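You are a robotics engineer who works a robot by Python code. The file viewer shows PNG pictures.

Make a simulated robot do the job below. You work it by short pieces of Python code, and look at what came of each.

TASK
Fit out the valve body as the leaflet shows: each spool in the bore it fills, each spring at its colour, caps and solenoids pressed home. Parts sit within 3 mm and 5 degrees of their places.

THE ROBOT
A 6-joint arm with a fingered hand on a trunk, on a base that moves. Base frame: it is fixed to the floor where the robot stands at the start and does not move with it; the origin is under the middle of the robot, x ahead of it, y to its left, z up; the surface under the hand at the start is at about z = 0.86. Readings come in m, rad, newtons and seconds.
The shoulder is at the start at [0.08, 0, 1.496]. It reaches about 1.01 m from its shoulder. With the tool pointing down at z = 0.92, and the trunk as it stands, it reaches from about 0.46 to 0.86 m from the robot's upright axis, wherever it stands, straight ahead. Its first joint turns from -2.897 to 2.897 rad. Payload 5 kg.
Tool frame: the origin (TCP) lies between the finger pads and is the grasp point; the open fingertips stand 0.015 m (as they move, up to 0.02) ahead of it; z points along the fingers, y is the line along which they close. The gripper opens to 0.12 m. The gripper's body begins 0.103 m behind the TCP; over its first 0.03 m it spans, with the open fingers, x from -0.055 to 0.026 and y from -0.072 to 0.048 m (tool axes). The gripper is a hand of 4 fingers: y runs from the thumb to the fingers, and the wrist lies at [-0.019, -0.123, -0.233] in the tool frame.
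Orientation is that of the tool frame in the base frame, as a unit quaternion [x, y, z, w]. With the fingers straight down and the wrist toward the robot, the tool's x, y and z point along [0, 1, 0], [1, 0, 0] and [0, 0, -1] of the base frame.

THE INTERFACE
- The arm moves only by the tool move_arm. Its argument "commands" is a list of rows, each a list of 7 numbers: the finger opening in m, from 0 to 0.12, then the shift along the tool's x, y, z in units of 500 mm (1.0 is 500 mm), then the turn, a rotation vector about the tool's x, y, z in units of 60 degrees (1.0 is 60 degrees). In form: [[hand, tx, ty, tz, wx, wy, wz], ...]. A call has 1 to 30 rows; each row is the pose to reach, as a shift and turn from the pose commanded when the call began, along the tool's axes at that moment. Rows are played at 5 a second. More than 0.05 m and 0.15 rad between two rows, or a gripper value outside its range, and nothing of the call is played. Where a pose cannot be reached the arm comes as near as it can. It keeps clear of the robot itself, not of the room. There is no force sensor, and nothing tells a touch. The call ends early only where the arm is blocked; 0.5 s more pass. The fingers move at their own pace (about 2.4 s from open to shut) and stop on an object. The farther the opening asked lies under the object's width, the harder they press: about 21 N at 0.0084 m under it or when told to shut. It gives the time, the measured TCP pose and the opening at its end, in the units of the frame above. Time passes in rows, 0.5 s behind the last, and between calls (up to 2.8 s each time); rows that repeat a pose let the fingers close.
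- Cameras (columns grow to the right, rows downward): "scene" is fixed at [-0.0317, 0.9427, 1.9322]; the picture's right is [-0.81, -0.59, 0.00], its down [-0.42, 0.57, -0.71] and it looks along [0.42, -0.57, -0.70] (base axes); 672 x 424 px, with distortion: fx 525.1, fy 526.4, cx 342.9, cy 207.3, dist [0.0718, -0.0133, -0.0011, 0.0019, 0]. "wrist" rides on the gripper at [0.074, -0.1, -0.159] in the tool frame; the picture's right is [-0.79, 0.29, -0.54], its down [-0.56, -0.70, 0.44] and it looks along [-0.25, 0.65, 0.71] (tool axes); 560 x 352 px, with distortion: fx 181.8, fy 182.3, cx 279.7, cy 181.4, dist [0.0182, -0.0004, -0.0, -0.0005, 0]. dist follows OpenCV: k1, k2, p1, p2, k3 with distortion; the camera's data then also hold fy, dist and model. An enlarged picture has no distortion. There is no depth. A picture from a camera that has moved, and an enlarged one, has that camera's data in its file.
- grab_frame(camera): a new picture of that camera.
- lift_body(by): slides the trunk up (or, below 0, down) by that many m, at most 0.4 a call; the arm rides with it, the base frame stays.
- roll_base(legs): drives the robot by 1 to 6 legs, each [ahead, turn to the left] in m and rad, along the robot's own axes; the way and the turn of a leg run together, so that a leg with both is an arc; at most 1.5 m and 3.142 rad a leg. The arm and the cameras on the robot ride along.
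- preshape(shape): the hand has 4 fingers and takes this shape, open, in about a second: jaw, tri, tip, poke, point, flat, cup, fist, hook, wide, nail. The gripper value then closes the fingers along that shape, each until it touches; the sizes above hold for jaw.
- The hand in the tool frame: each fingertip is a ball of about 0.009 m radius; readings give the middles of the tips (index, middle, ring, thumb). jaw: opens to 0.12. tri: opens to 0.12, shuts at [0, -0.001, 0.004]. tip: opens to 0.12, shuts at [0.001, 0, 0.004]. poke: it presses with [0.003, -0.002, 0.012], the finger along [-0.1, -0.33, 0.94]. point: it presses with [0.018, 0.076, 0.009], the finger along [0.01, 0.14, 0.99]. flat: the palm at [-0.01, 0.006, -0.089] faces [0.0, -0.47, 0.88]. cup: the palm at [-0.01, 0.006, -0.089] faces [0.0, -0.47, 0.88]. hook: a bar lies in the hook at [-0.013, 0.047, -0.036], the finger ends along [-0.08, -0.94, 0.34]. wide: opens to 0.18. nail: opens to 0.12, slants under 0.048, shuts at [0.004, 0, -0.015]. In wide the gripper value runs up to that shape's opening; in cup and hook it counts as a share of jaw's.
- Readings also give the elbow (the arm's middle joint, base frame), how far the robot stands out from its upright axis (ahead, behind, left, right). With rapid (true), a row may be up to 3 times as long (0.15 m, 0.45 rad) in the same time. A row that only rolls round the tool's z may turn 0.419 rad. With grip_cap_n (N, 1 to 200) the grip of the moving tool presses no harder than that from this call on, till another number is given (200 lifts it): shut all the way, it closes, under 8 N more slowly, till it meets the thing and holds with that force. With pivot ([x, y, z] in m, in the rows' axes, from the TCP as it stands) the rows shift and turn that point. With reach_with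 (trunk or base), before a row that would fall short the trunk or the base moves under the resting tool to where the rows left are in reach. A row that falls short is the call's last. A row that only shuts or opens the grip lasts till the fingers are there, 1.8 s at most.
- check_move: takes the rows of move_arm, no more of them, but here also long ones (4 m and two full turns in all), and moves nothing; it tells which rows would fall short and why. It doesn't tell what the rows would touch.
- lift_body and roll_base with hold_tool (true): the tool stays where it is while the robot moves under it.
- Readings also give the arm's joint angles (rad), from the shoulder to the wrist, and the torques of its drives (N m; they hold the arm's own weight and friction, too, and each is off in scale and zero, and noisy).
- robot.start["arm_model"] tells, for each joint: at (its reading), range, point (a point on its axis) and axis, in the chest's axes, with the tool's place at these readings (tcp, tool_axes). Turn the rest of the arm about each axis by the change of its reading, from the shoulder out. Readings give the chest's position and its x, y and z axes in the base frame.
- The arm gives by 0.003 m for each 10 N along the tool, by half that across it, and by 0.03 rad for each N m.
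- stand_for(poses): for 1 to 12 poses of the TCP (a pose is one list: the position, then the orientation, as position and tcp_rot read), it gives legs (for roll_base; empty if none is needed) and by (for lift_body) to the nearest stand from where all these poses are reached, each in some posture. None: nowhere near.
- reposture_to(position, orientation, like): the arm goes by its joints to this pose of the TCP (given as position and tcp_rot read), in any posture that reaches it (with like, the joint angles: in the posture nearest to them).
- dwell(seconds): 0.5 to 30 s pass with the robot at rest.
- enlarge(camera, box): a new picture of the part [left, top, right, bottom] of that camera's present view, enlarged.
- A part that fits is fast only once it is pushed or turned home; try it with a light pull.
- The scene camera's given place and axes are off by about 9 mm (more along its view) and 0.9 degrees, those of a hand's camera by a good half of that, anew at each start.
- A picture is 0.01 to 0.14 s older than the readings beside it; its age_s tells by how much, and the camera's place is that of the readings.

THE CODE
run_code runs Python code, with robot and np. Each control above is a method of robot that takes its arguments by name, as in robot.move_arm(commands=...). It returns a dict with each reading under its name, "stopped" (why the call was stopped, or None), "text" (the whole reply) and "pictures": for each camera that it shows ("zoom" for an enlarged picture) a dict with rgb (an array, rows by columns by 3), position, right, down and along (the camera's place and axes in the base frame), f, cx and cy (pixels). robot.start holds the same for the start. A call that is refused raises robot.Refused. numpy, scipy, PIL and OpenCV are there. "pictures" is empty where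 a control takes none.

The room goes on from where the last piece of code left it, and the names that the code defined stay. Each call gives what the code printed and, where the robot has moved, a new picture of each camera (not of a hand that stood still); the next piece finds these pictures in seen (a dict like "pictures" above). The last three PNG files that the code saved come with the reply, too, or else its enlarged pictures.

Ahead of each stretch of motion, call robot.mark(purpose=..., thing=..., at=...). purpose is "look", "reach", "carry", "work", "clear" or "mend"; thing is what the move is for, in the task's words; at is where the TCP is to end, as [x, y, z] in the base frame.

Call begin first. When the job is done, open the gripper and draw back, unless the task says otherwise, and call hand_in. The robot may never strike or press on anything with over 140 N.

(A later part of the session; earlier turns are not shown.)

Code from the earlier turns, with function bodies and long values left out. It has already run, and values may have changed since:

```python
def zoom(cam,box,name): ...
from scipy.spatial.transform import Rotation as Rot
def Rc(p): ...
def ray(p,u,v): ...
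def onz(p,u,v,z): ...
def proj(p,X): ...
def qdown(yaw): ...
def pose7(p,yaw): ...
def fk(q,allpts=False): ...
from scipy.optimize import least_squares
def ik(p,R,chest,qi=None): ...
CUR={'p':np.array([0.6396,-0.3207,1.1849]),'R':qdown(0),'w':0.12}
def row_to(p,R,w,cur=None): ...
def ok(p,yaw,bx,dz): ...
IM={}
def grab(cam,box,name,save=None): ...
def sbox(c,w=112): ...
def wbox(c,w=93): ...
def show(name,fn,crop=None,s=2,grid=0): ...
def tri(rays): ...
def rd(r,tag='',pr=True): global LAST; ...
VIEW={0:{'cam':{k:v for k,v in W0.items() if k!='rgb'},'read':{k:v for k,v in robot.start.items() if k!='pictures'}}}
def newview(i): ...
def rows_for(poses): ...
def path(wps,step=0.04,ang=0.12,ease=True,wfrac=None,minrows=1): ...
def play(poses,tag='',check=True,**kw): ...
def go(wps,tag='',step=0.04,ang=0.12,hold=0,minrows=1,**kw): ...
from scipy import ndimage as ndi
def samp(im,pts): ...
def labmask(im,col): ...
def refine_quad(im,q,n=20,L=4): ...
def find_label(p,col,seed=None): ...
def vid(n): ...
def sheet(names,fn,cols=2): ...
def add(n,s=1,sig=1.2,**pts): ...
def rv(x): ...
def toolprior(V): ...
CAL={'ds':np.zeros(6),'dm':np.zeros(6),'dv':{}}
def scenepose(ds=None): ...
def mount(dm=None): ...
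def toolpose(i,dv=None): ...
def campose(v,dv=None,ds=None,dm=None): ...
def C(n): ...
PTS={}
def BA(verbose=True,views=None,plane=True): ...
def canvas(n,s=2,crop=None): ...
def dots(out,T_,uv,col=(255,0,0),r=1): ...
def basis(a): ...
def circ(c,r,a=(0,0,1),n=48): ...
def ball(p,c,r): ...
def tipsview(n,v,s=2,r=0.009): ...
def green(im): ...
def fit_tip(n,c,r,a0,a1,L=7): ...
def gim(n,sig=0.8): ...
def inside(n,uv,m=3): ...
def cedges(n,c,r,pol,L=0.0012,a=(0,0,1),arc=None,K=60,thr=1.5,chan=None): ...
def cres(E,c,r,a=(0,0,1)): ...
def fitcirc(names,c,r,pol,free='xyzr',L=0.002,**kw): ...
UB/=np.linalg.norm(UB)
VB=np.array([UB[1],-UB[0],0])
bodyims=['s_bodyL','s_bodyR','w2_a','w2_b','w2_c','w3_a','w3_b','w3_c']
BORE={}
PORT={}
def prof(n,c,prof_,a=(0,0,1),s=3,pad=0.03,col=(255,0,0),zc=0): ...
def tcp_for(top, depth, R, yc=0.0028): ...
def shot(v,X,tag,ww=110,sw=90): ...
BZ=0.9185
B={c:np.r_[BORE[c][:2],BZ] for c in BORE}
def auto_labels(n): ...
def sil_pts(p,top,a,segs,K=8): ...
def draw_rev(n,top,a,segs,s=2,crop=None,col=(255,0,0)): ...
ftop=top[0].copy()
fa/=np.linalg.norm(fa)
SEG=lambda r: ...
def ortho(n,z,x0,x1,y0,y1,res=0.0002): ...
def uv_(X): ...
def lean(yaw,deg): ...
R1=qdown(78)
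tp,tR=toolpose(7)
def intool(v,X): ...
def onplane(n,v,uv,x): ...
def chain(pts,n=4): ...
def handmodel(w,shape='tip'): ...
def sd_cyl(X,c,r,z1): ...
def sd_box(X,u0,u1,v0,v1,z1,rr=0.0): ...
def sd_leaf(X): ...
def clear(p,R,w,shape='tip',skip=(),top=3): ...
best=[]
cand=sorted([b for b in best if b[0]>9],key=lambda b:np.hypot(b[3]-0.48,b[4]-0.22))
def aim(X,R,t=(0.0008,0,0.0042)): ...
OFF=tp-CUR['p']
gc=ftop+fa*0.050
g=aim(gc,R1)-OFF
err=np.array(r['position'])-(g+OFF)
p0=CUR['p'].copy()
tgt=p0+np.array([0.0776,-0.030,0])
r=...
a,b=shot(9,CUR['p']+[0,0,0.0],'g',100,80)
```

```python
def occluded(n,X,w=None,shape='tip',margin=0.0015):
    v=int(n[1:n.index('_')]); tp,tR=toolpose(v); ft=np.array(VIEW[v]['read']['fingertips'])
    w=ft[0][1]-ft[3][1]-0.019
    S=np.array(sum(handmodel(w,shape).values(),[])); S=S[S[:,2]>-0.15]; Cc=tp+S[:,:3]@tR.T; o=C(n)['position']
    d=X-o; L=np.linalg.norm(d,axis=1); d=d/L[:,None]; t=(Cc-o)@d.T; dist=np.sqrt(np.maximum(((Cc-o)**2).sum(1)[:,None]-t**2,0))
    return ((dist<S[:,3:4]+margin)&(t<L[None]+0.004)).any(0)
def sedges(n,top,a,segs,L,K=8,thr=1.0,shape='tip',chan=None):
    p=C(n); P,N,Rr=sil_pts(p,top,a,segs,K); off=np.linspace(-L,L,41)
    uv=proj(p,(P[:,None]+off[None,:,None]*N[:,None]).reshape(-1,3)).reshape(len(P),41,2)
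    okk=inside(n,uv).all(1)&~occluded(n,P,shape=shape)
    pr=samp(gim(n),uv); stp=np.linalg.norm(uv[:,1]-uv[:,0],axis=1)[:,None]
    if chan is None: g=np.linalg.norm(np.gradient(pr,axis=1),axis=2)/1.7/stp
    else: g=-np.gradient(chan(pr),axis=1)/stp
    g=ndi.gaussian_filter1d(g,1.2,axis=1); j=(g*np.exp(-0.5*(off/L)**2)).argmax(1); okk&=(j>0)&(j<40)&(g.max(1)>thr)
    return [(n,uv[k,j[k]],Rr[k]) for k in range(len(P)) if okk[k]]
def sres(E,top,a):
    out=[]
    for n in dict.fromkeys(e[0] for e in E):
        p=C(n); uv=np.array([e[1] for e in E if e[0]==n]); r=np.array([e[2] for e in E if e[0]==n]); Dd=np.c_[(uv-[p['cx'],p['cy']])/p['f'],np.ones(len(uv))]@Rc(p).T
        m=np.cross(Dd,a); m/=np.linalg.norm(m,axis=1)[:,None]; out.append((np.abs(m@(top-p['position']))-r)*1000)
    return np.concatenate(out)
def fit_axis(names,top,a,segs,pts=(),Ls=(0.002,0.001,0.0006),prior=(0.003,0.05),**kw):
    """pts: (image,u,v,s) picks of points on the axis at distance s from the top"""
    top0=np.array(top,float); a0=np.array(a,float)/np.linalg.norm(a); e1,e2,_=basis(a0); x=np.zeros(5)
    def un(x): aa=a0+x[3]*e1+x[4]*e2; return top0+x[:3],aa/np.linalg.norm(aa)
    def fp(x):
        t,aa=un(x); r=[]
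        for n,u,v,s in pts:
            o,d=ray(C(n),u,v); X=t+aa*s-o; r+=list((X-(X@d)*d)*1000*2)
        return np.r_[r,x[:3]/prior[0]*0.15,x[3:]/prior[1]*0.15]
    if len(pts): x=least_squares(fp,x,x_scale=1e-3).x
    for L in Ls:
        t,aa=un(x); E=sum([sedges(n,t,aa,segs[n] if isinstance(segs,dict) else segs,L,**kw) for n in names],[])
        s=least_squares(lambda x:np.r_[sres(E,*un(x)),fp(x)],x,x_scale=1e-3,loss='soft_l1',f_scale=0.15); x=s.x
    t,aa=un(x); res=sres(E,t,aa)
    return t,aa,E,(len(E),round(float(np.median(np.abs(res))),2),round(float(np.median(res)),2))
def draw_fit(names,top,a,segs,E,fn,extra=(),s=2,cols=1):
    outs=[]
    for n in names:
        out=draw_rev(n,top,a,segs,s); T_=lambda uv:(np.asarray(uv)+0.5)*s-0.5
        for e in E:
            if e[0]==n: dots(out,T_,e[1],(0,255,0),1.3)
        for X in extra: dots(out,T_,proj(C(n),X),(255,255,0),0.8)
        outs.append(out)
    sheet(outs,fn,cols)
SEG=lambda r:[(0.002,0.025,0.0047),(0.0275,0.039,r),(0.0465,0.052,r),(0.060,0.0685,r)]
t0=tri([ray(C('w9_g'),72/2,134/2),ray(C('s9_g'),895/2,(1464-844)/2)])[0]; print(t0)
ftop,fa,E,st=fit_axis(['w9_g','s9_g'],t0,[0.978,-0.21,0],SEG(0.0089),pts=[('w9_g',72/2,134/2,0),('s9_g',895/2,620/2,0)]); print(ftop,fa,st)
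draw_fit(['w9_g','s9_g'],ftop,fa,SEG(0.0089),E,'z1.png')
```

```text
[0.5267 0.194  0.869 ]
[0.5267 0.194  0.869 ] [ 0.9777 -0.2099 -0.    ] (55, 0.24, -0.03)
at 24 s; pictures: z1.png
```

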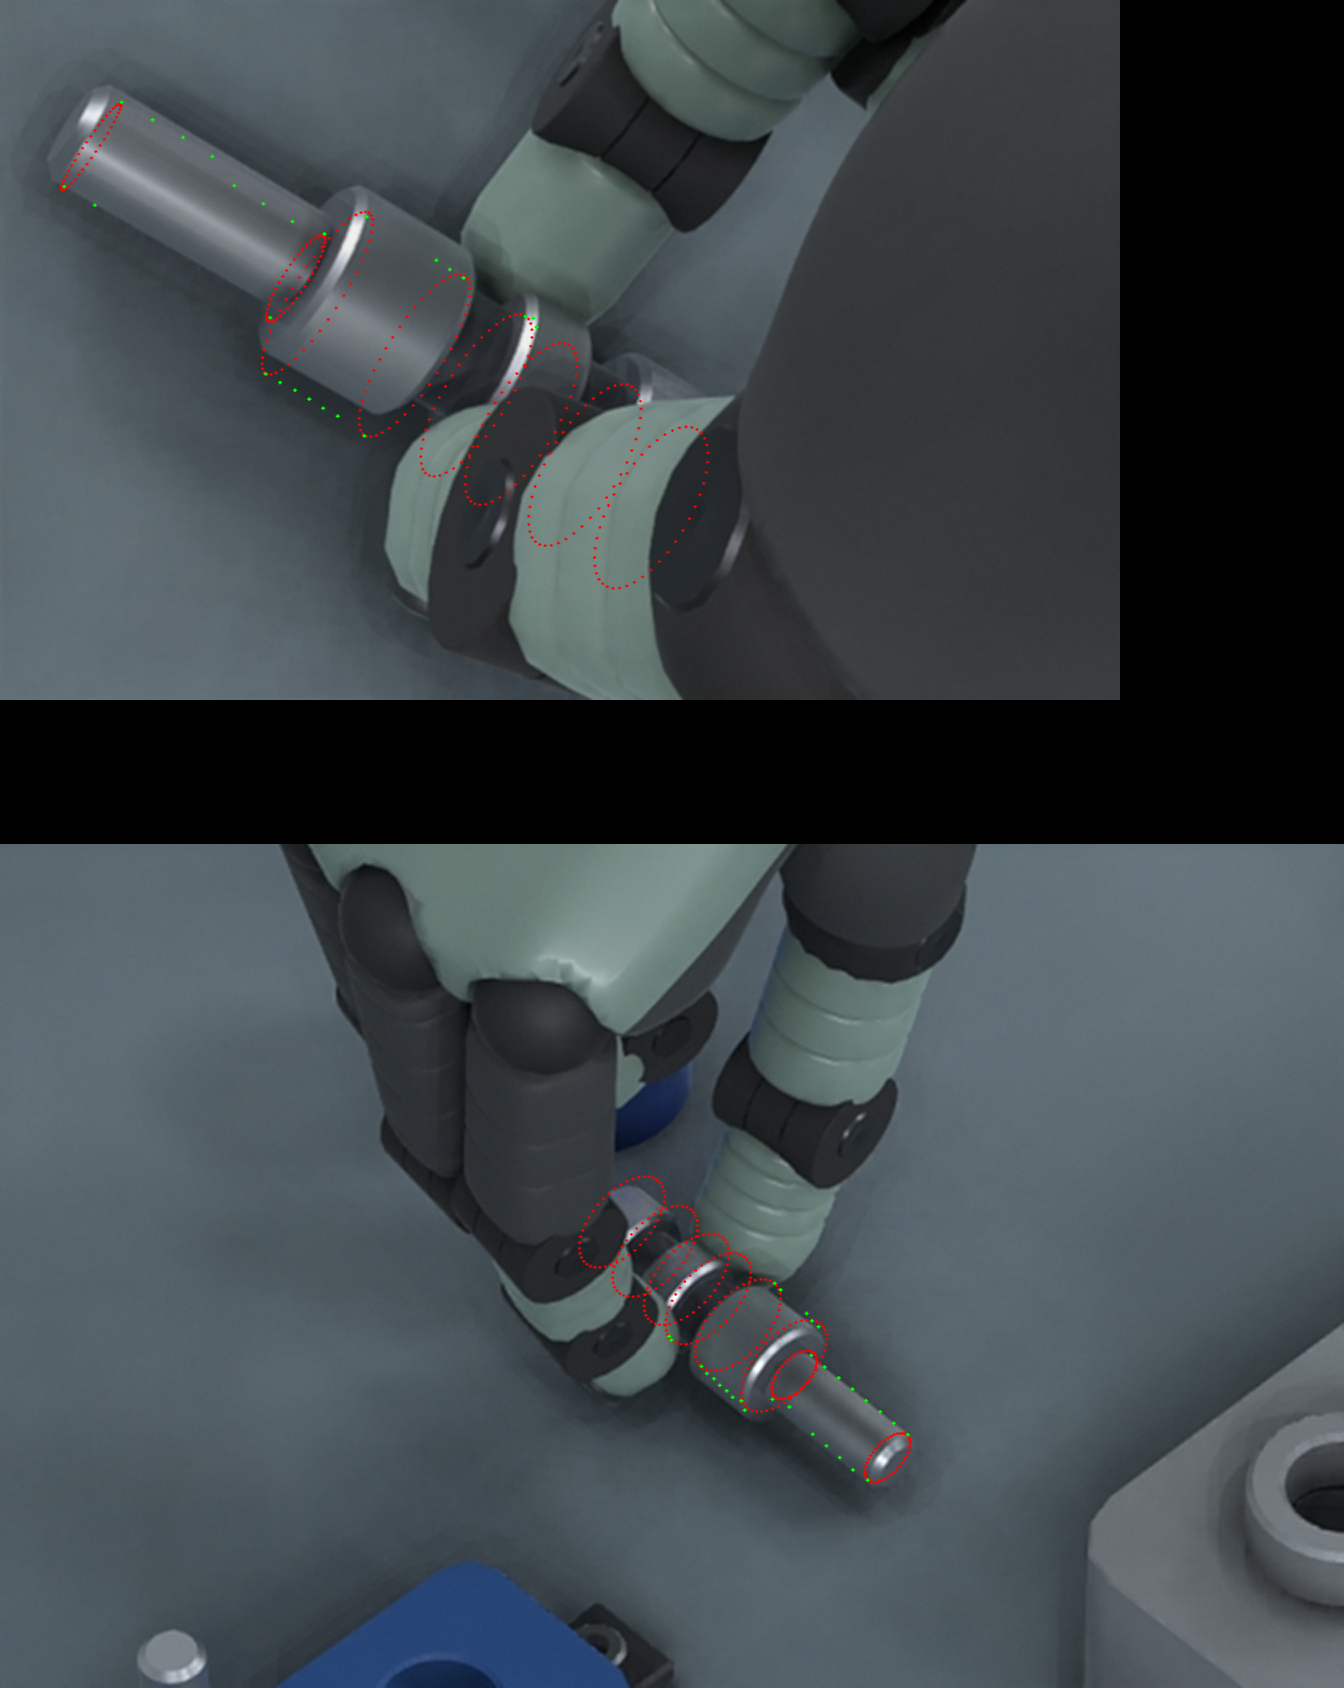

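```python
def gn(f,x0,nrob,scale,it=12,eps=1e-6):
    x=np.array(x0,float)
    for i in range(it):
        r=f(x); J=np.array([(f(x+eps*e)-r)/eps for e in np.eye(len(x))]).T
        wv=np.ones(len(r)); sc=scale*(3 if i<3 else 1); wv[:nrob]=1/(1+(r[:nrob]/sc)**2)
        H=J.T@(J*wv[:,None]); dx=-np.linalg.solve(H+1e-9*np.eye(len(x)),J.T@(wv*r)); x+=dx
        if i>3 and np.abs(dx).max()<1e-6: break
    return x,f(x),H
# refresh the body's features with the present calibration
LC={c:np.mean([PTS[f'L{c}{a}{b}'] for a in(0,1) for b in(0,1)],0) for c in 'grwby'}
for c in 'grwby':
    x,e,E=fitcirc(bodyims+['w6_a','w6_b','w7_a'],BORE[c][:3],BORE[c][3],+1,L=0.001); print(c,(x-BORE[c])*1000,round(e,3)); BORE[c]=x; B[c]=np.r_[x[:2],BZ]
for k in 'abc':
    x,e,E=fitcirc(bodyims+['w6_a','w6_b','w7_a'],PORT[k][:3],PORT[k][3],+1,L=0.001); print(k,(x-PORT[k])*1000,round(e,3)); PORT[k]=x
FILLED=set()
def model_edges():
    M=[]
    def addc(c,r,pol,K=36):
        t=np.linspace(0,2*np.pi,K,endpoint=False); d=np.c_[np.cos(t),np.sin(t),0*t]
        for dd in d: M.append((c+r*dd,dd,np.cross([0,0,1],dd),pol))
    for c in 'grwby':
        if c not in FILLED: addc(BORE[c][:3],BORE[c][3],1)
        q=[PTS[f'L{c}{k}'] for k in('00','01','11','10')]
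        for i in range(4):
            a,b=q[i],q[(i+1)%4]; t=(b-a)/np.linalg.norm(b-a); nn=np.cross(t,[0,0,1]); nn*=np.sign(nn@(a-LC[c]))
            for s in np.linspace(0.15,0.85,10 if np.linalg.norm(b-a)>0.02 else 6): M.append((a+(b-a)*s,nn,t,0))
    for k in 'abc':
        if 'port'+k not in FILLED: addc(PORT[k][:3],PORT[k][3],1); addc(PORT[k][:3]+[0,0,0.0029],0.0189,-1)
    return [np.array([m[i] for m in M]) for i in range(4)]
def wcam(v):
    pw=dict(VIEW[v]['cam']); o,R=campose(v); pw['position']=o; pw['right'],pw['down'],pw['along']=R.T; return pw
def localize(v,shape='tip',ww=150,extra=(),verbose=True):
    X,N,Tn,POL=model_edges(); pw=wcam(v); uv=proj(pw,X); front=((X-pw['position'])@pw['along'])>0.03
    vis=front&(uv[:,0]>4)&(uv[:,0]<556)&(uv[:,1]>4)&(uv[:,1]<348); names=[n for n in IM if n.startswith(f'w{v}_loc')]
    if not names:
        left=vis.copy()
        while left.sum()>25 and len(names)<4:
            hh=ww*352/560; U=uv[left]; cnt=[((np.abs(U[:,0]-c[0])<ww/2-5)&(np.abs(U[:,1]-c[1])<hh/2-5)).sum() for c in U]; c=U[int(np.argmax(cnt))]
            bx=wbox(c,ww); n=f'w{v}_loc{len(names)}'; grab('wrist',bx,n); names.append(n)
            new=left&inside(n,proj(C(n),X),12)
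            if new.sum()==0: break
            left&=~new
    names=names+list(extra); dv=CAL['dv'].get(v,np.zeros(6)).copy()
    for L in (0.0022,0.0009,0.0006):
        CAL['dv'][v]=dv; EE=[]
        for n in names:
            p=C(n); off=np.linspace(-L,L,41); i0=np.where(vis&inside(n,proj(p,X),8))[0]
            if len(i0)<2: continue
            i0=i0[~occluded(n,X[i0],shape=shape,margin=0.003)]
            if len(i0)<2: continue
            q=proj(p,(X[i0,None]+off[None,:,None]*N[i0,None]).reshape(-1,3)).reshape(len(i0),41,2); pr=samp(gim(n),q); stp=np.linalg.norm(q[:,1]-q[:,0],axis=1)[:,None]
            gr=np.gradient(pr,axis=1)/stp[...,None]; g=np.where(POL[i0,None]==0,np.linalg.norm(gr,axis=2)/1.7,POL[i0,None]*gr.mean(2)); g=ndi.gaussian_filter1d(g,1.2,axis=1); j=g.argmax(1)
            k=(j>0)&(j<40)&(g.max(1)>2)&inside(n,q).all(1)
            if k.sum()<2: continue
            i0=i0[k]; e=q[k,j[k]]; t=proj(p,X[i0]+1e-4*Tn[i0])-proj(p,X[i0]); t/=np.linalg.norm(t,axis=1)[:,None]; EE.append((IM[n],X[i0],e,np.c_[-t[:,1],t[:,0]]))
        def f(d):
            o,R=campose(v,d); out=[]
            for I,Xx,e,nn in EE:
                c=(Xx-o)@R; out.append((((I['f']*c[:,:2]/c[:,2:]+[I['cx'],I['cy']])-e)*nn).sum(1)/1.5)
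            return np.r_[np.concatenate(out),d[:3]/0.0008,d[3:]/0.0013]
        nr=sum(len(e[1]) for e in EE); dv,res,H=gn(f,dv,nr,0.5)
    CAL['dv'][v]=dv; tp,tR=toolpose(v); cp,cR=VIEW[v]['cmd']
    if verbose: print('loc',v,'n',nr,'med px',round(np.median(np.abs(res[:nr]))*1.5,2),'dv',(dv*1000).round(1),'tool-cmd mm',((tp-cp)*1000).round(1),'deg',np.degrees(Rot.from_matrix(tR@cR.T).as_rotvec()).round(2))
def fit_axis(names,top,a,segs,pts=(),Ls=(0.002,0.001,0.0006),prior=(0.003,0.05),**kw):
    top0=np.array(top,float); a0=np.array(a,float)/np.linalg.norm(a); e1,e2,_=basis(a0); x=np.zeros(5)
    def un(x): aa=a0+x[3]*e1+x[4]*e2; return top0+x[:3],aa/np.linalg.norm(aa)
    def fp(x):
        t,aa=un(x); r=[]
        for n,u,v,s in pts:
            o,d=ray(C(n),u,v); X=t+aa*s-o; r+=list((X-(X@d)*d)*1000*1.5)
        return np.r_[r,x[:3]/prior[0]*0.15,x[3:]/prior[1]*0.15]
    if len(pts): x=gn(fp,x,0,1)[0]
    for L in Ls:
        t,aa=un(x); E=sum([sedges(n,t,aa,segs[n] if isinstance(segs,dict) else segs,L,**kw) for n in names],[])
        x,res,H=gn(lambda x:np.r_[sres(E,*un(x)),fp(x)],x,len(E),0.15)
    t,aa=un(x); res=sres(E,t,aa)
    return t,aa,E,(len(E),round(float(np.median(np.abs(res))),2),round(float(np.median(res)),2))
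localize(9)
ftop,fa,E,st=fit_axis(['w9_g','s9_g'],t0,[0.978,-0.21,0],SEG(0.0089),pts=[('w9_g',72/2,134/2,0),('s9_g',895/2,620/2,0)]); print(ftop,fa,st)
draw_fit(['w9_g','s9_g'],ftop,fa,SEG(0.0089),E,'z1.png')
```

```text
g [ 0.427  -0.425   0.1758 -0.0079] 0.084
r [ 0.4028 -0.3385  0.2255 -0.0019] 0.07
w [ 0.328  -0.237   0.2919 -0.0074] 0.067
b [ 0.2867 -0.1579  0.3044 -0.0121] 0.041
y [ 0.2593 -0.0957  0.2877 -0.0093] 0.038
a [ 0.4977 -0.3314  0.1956 -0.0003] 0.069
b [ 0.4217 -0.178   0.2715 -0.0093] 0.069
c [ 0.3581 -0.0859  0.3043 -0.0092] 0.07
loc 9 n 133 med px 0.27 dv [-0.2  0.2  0.1  0.   0.2 -1. ] tool-cmd mm [ 0.4 -0.   0.3] deg [ 0.06 -0.01 -0.13]
[0.5264 0.1944 0.8695] [ 0.9875 -0.1576  0.0096] (85, 0.13, 0.08)
at 24 s; pictures: z1.png
```

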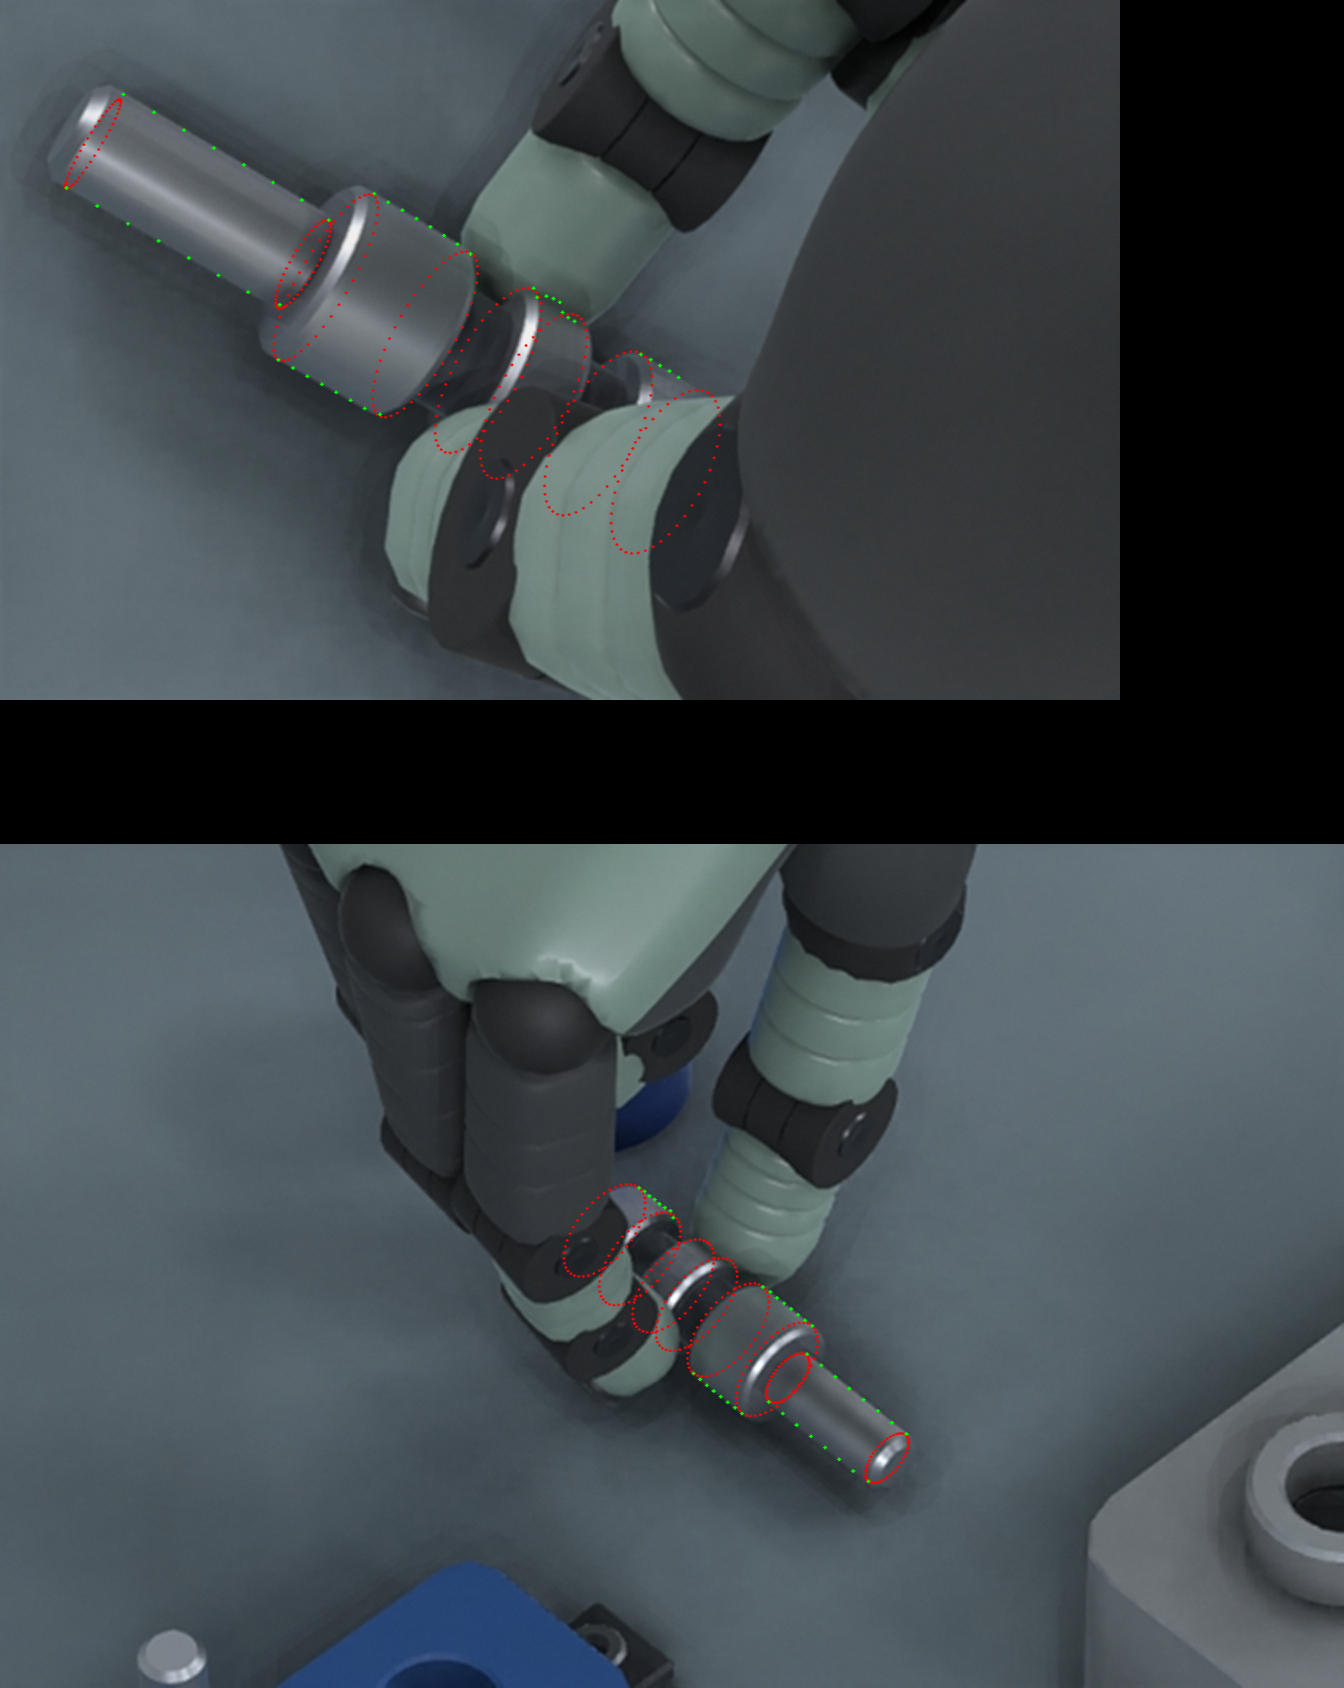

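```python
SEG=lambda r:[(0.002,0.025,0.005),(0.0275,0.039,r),(0.0465,0.052,r),(0.060,0.0685,r)]
OFF=toolpose(9)[0]-CUR['p']
RG_=lean(81,-40); gc=ftop+fa*0.0325; gc[2]=0.8718
g=aim(gc,RG_,(0.001,-0.001,0.004))-OFF
robot.mark(purpose='mend',thing='fallen 18 mm spool, slanted grip on its top land',at=g.tolist())
p0=CUR['p'].copy()
ps=[(p0,R1,0.03)]
CUR['w']=0.03
ps+=path([((p0+g)/2+[0,0,0.004],lean(79.5,-20),0.032),(g+[0,0,0.002],lean(81,-38),0.032),(g,RG_,0.032,0.004)],ang=0.1)
print([clear(p+OFF,R,w,skip=('table',),top=1) for p,R,w in ps]); print(clear(g+OFF,RG_,0.032,top=5))
r=play(ps,'slant')
w=newview(10); print(r['fingertips'],toolpose(10)[0]-CUR['p'])
a,b=shot(10,gc,'g',100,80)
sheet([tipsview(a,10,2),tipsview(b,10,2)],'z1.png',1)
```

```text
[[(13.9, 'ring', 'capC')], [(16.6, 'ring', 'capC')], [(22.3, 'ring', 'capC')], [(26.8, 'index', 'rack')], [(24.4, 'index', 'tab1')], [(21.6, 'index', 'tab1')], [(18.5, 'index', 'tab1')], [(15.7, 'index', 'tab1')], [(13.2, 'index', 'tab1')], [(11.8, 'index', 'tab1')]]
[(1.8, 'index', 'table'), (1.9, 'thumb', 'table'), (11.8, 'index', 'tab1'), (15.7, 'thumb', 'body'), (18.1, 'index', 'rack')]
slant t 27.9 rows 10 cmd [0.5565 0.1905 0.8752] read-cmd mm [ 0.4  0.1 -0. ] rot deg [ 0.03  0.   -0.14] w 0.0313 stop None
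[[0.0016, 0.0247, 0.0053], [-0.011, -0.0038, -0.0561], [-0.0323, -0.0084, -0.0661], [0.0001, -0.0264, 0.0027]] [ 0.0001 -0.0005 -0.0001]
at 28 s; pictures: scene, wrist, z1.png
```

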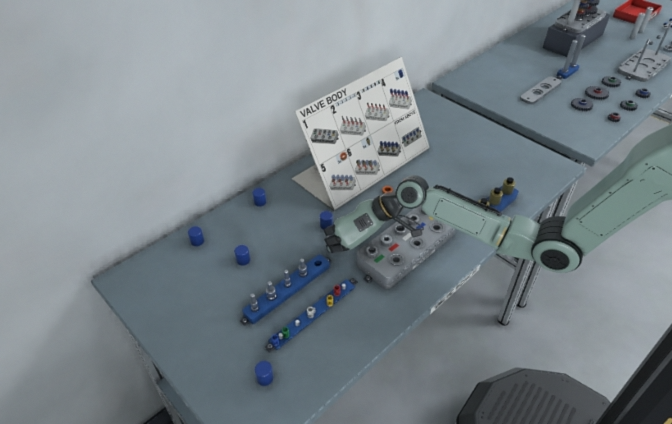

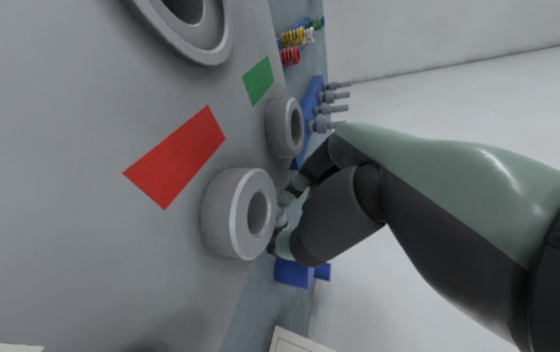

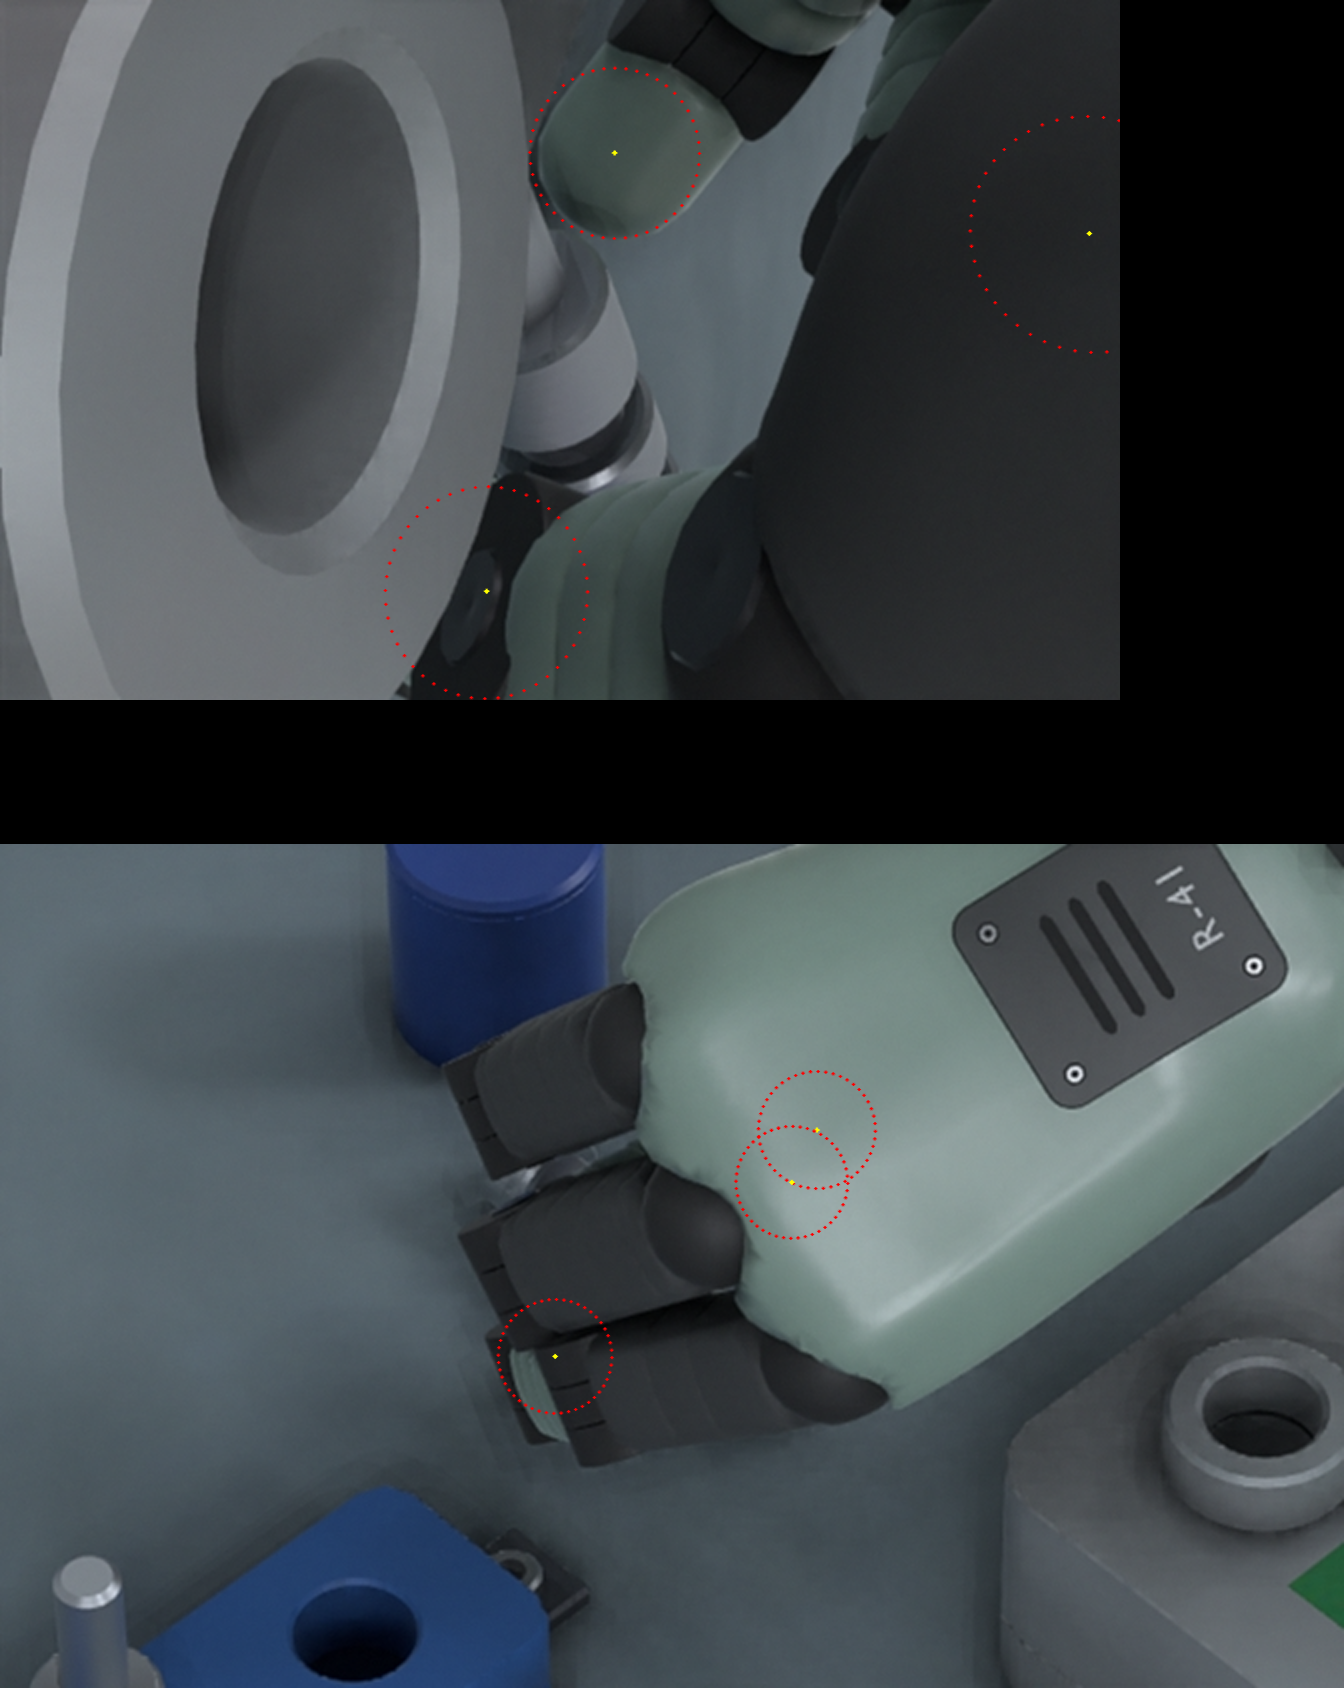

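```python
out=draw_rev('w10_g',ftop,fa,SEG(0.0089)); sheet([out],'z1.png',1)
print(intool(10,ftop+fa*0.033))
```

```text
[ 0.0014 -0.0005  0.0057]
at 28 s; pictures: z1.png
```

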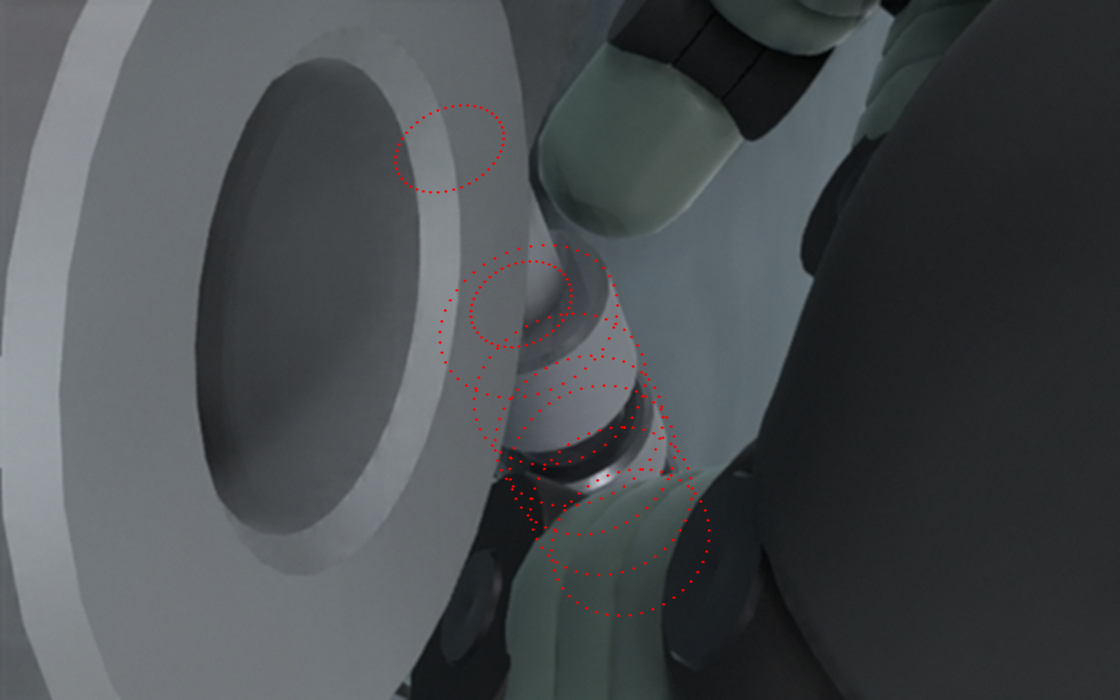

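```python
p0=CUR['p']+RG_@np.array([0.0003,0.0005,0.0005])
robot.mark(purpose='mend',thing='18 mm spool, turn it upright toward the green bore',at=[0.53,0.195,0.94])
ps=[(p0,RG_,0.0),(p0,RG_,0.0)]; keep=(CUR['p'].copy(),CUR['w']); CUR['w']=0.0; CUR['p']=p0
ps2=path([(p0+[0,0,0.015],RG_,0,0.01),(np.array([0.535,0.195,0.935]),lean(58,5),0,0.02)],ang=0.12); CUR['p'],CUR['w']=keep
print([clear(p+OFF,R,0.012,skip=('table',),top=1) for p,R,w in ps2])
r=play(ps,'close',grip_cap_n=15); print(r['fingertips'])
if r['width']>0.008:
    r=play(ps2,'lift')
w=newview(11); print(r['fingertips'],toolpose(11)[0]-CUR['p'])
a,b=shot(11,CUR['p']-[0,0,0.005],'g',110,80)
sheet([tipsview(a,11,2),tipsview(b,11,2)],'z1.png',1)
```

```text
[[(19.6, 'thumb', 'body')], [(28.0, 'index', 'tab1')], [(33.2, 'index', 'tab1')], [(37.7, 'index', 'tab1')], [(41.5, 'index', 'tab1')], [(45.5, 'index', 'tab1')], [(50.0, 'index', 'tab1')], [(50.7, 'thumb', 'body')], [(49.0, 'thumb', 'body')], [(48.4, 'thumb', 'body')]]
close t 29.6 rows 2 cmd [0.5567 0.191  0.8746] read-cmd mm [ 0.3 -0.2  2.8] rot deg [ 0.17 -0.16 -0.21] w 0.0089 stop None
[[0.0021, 0.0131, 0.006], [-0.011, -0.0033, -0.0644], [-0.0336, -0.0065, -0.0724], [0.0005, -0.0166, 0.0025]]
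lift t 32.1 rows 10 cmd [0.535 0.195 0.935] read-cmd mm [ 1.7 -0.7  0. ] rot deg [-0.14 -0.07  0.07] w 0.0101 stop None
[[0.0023, 0.0126, 0.0054], [-0.011, -0.0029, -0.07], [-0.0325, -0.0045, -0.0774], [0.0005, -0.0166, 0.0025]] [ 0.0008 -0.0009 -0.0003]
at 32 s; pictures: scene, wrist, z1.png
```

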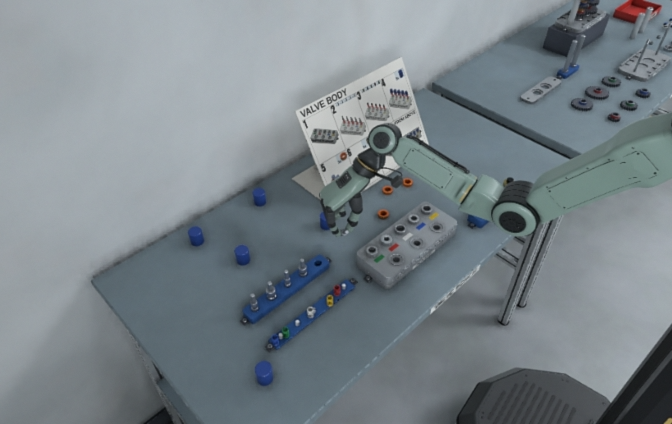

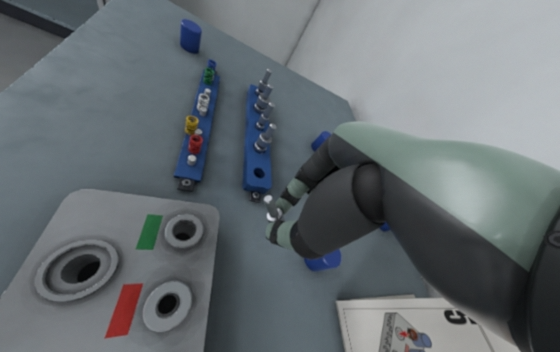

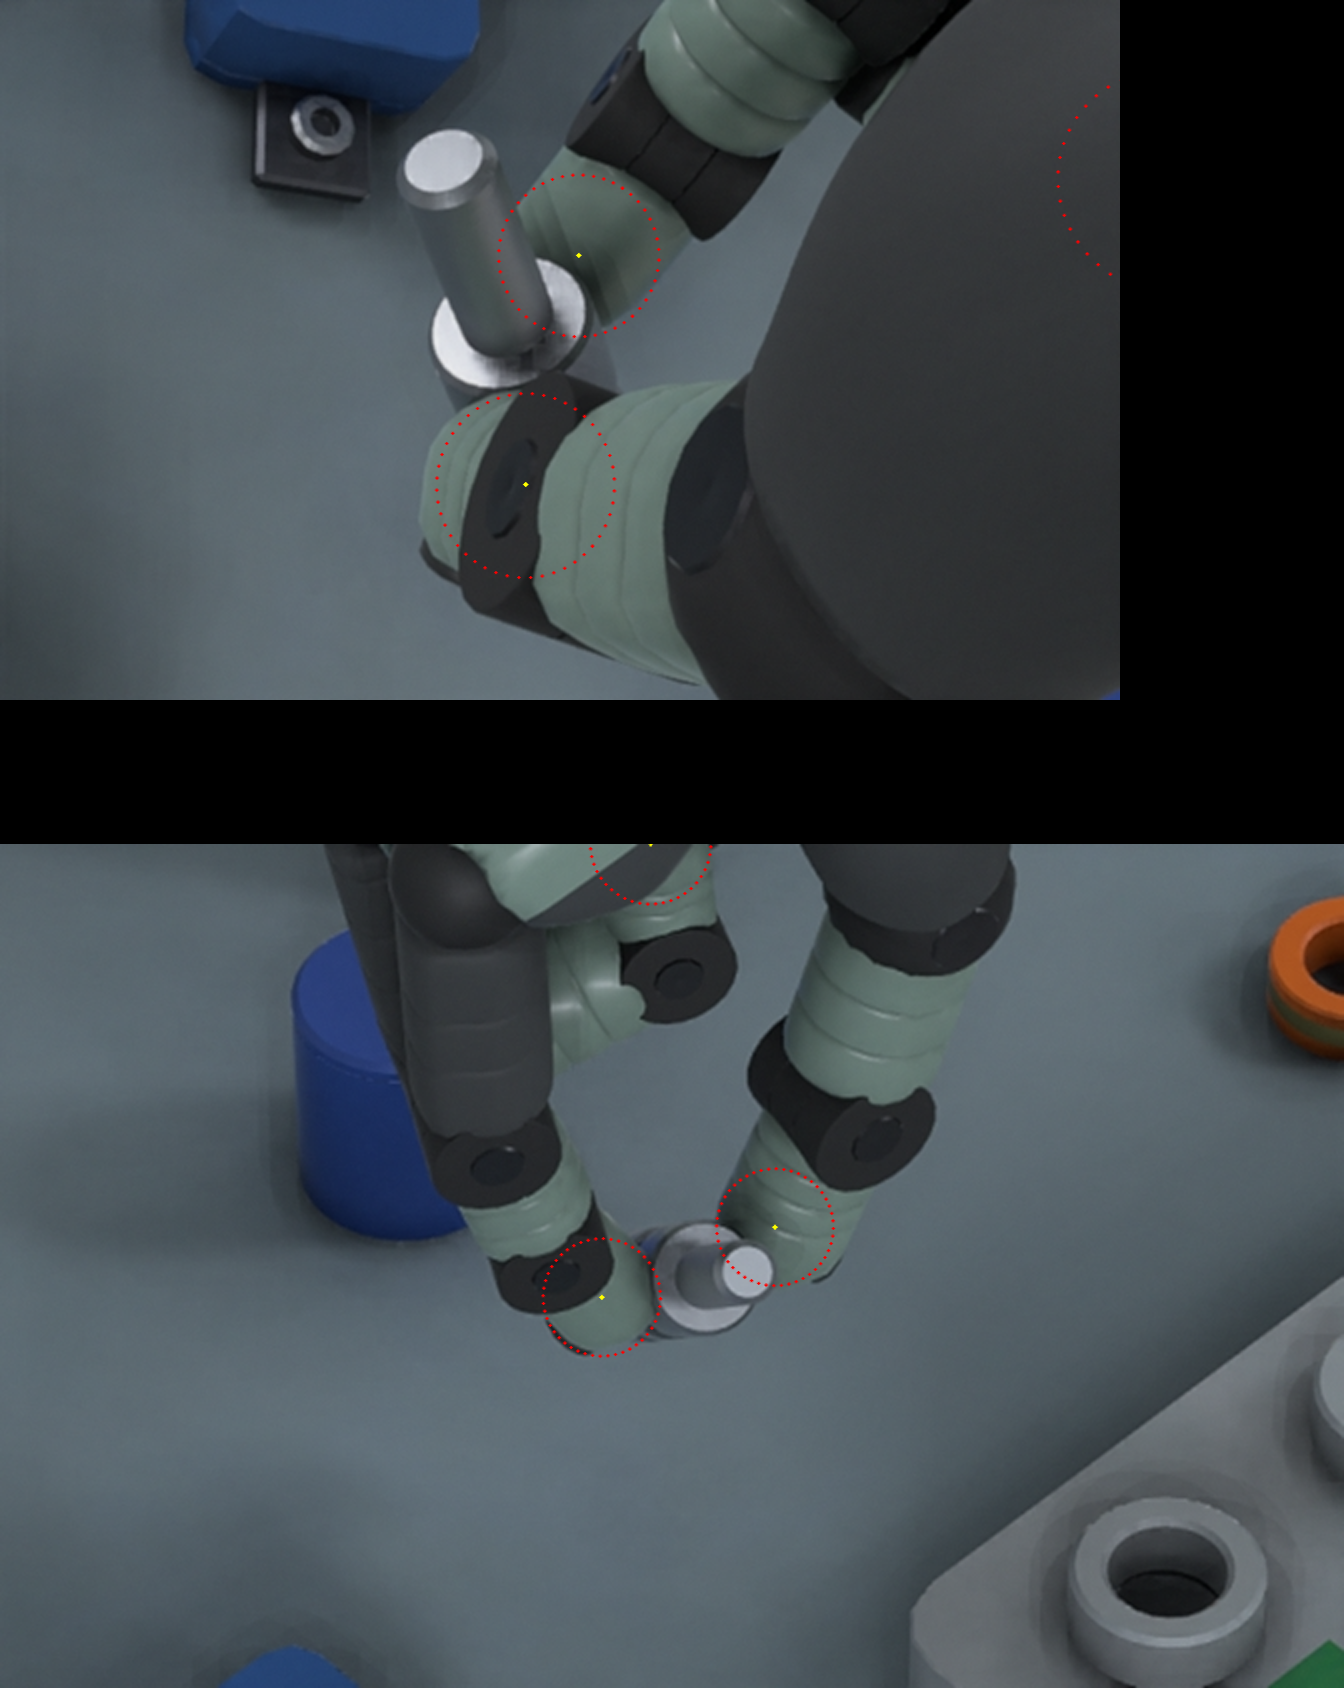

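```python
localize(11)
pts=[('w11_g',443/2,160/2,0),('s11_g',747/2,428/2,0),('w11_g',510/2,325/2,0.026),('s11_g',704/2,433/2,0.026)]
t0=tri([ray(C(p[0]),p[1],p[2]) for p in pts[:2]]); t1=tri([ray(C(p[0]),p[1],p[2]) for p in pts[2:]]); print(t0,t1)
top,a,E,st=fit_axis(['w11_g','s11_g'],t0[0],t1[0]-t0[0],SEG(0.0089)[:2],pts=pts,Ls=(0.001,0.0006),prior=(0.01,0.3)); print(top,a,st)
tp,tR=toolpose(11); HT=tR.T@(top-tp); HA=tR.T@a; print('in hand',HT,HA,np.degrees(np.arctan2(-HA[0],HA[2])),HT+HA*0.033)
draw_fit(['w11_g','s11_g'],top,a,SEG(0.0089),E,'z1.png')
```

```text
loc 11 n 224 med px 0.28 dv [ 0.3 -0.3  0.4  0.1  0.3 -1.4] tool-cmd mm [ 1.1 -1.2  0.2] deg [-0.18 -0.11 -0.02]
(array([0.5122, 0.2062, 0.9533]), [np.float64(4.033125898336234e-05), np.float64(4.033125898329087e-05)]) (array([0.5277, 0.1965, 0.9338]), [np.float64(5.5117171191431766e-05), np.float64(5.5117171191457875e-05)])
[0.5124 0.2061 0.9531] [ 0.5784 -0.366  -0.729 ] (59, 0.07, -0.06)
in hand [ 0.028  -0.0021 -0.0156] [-0.7432 -0.0025  0.6691] 48.00103950988204 [ 0.0034 -0.0022  0.0065]
at 32 s; pictures: z1.png
```

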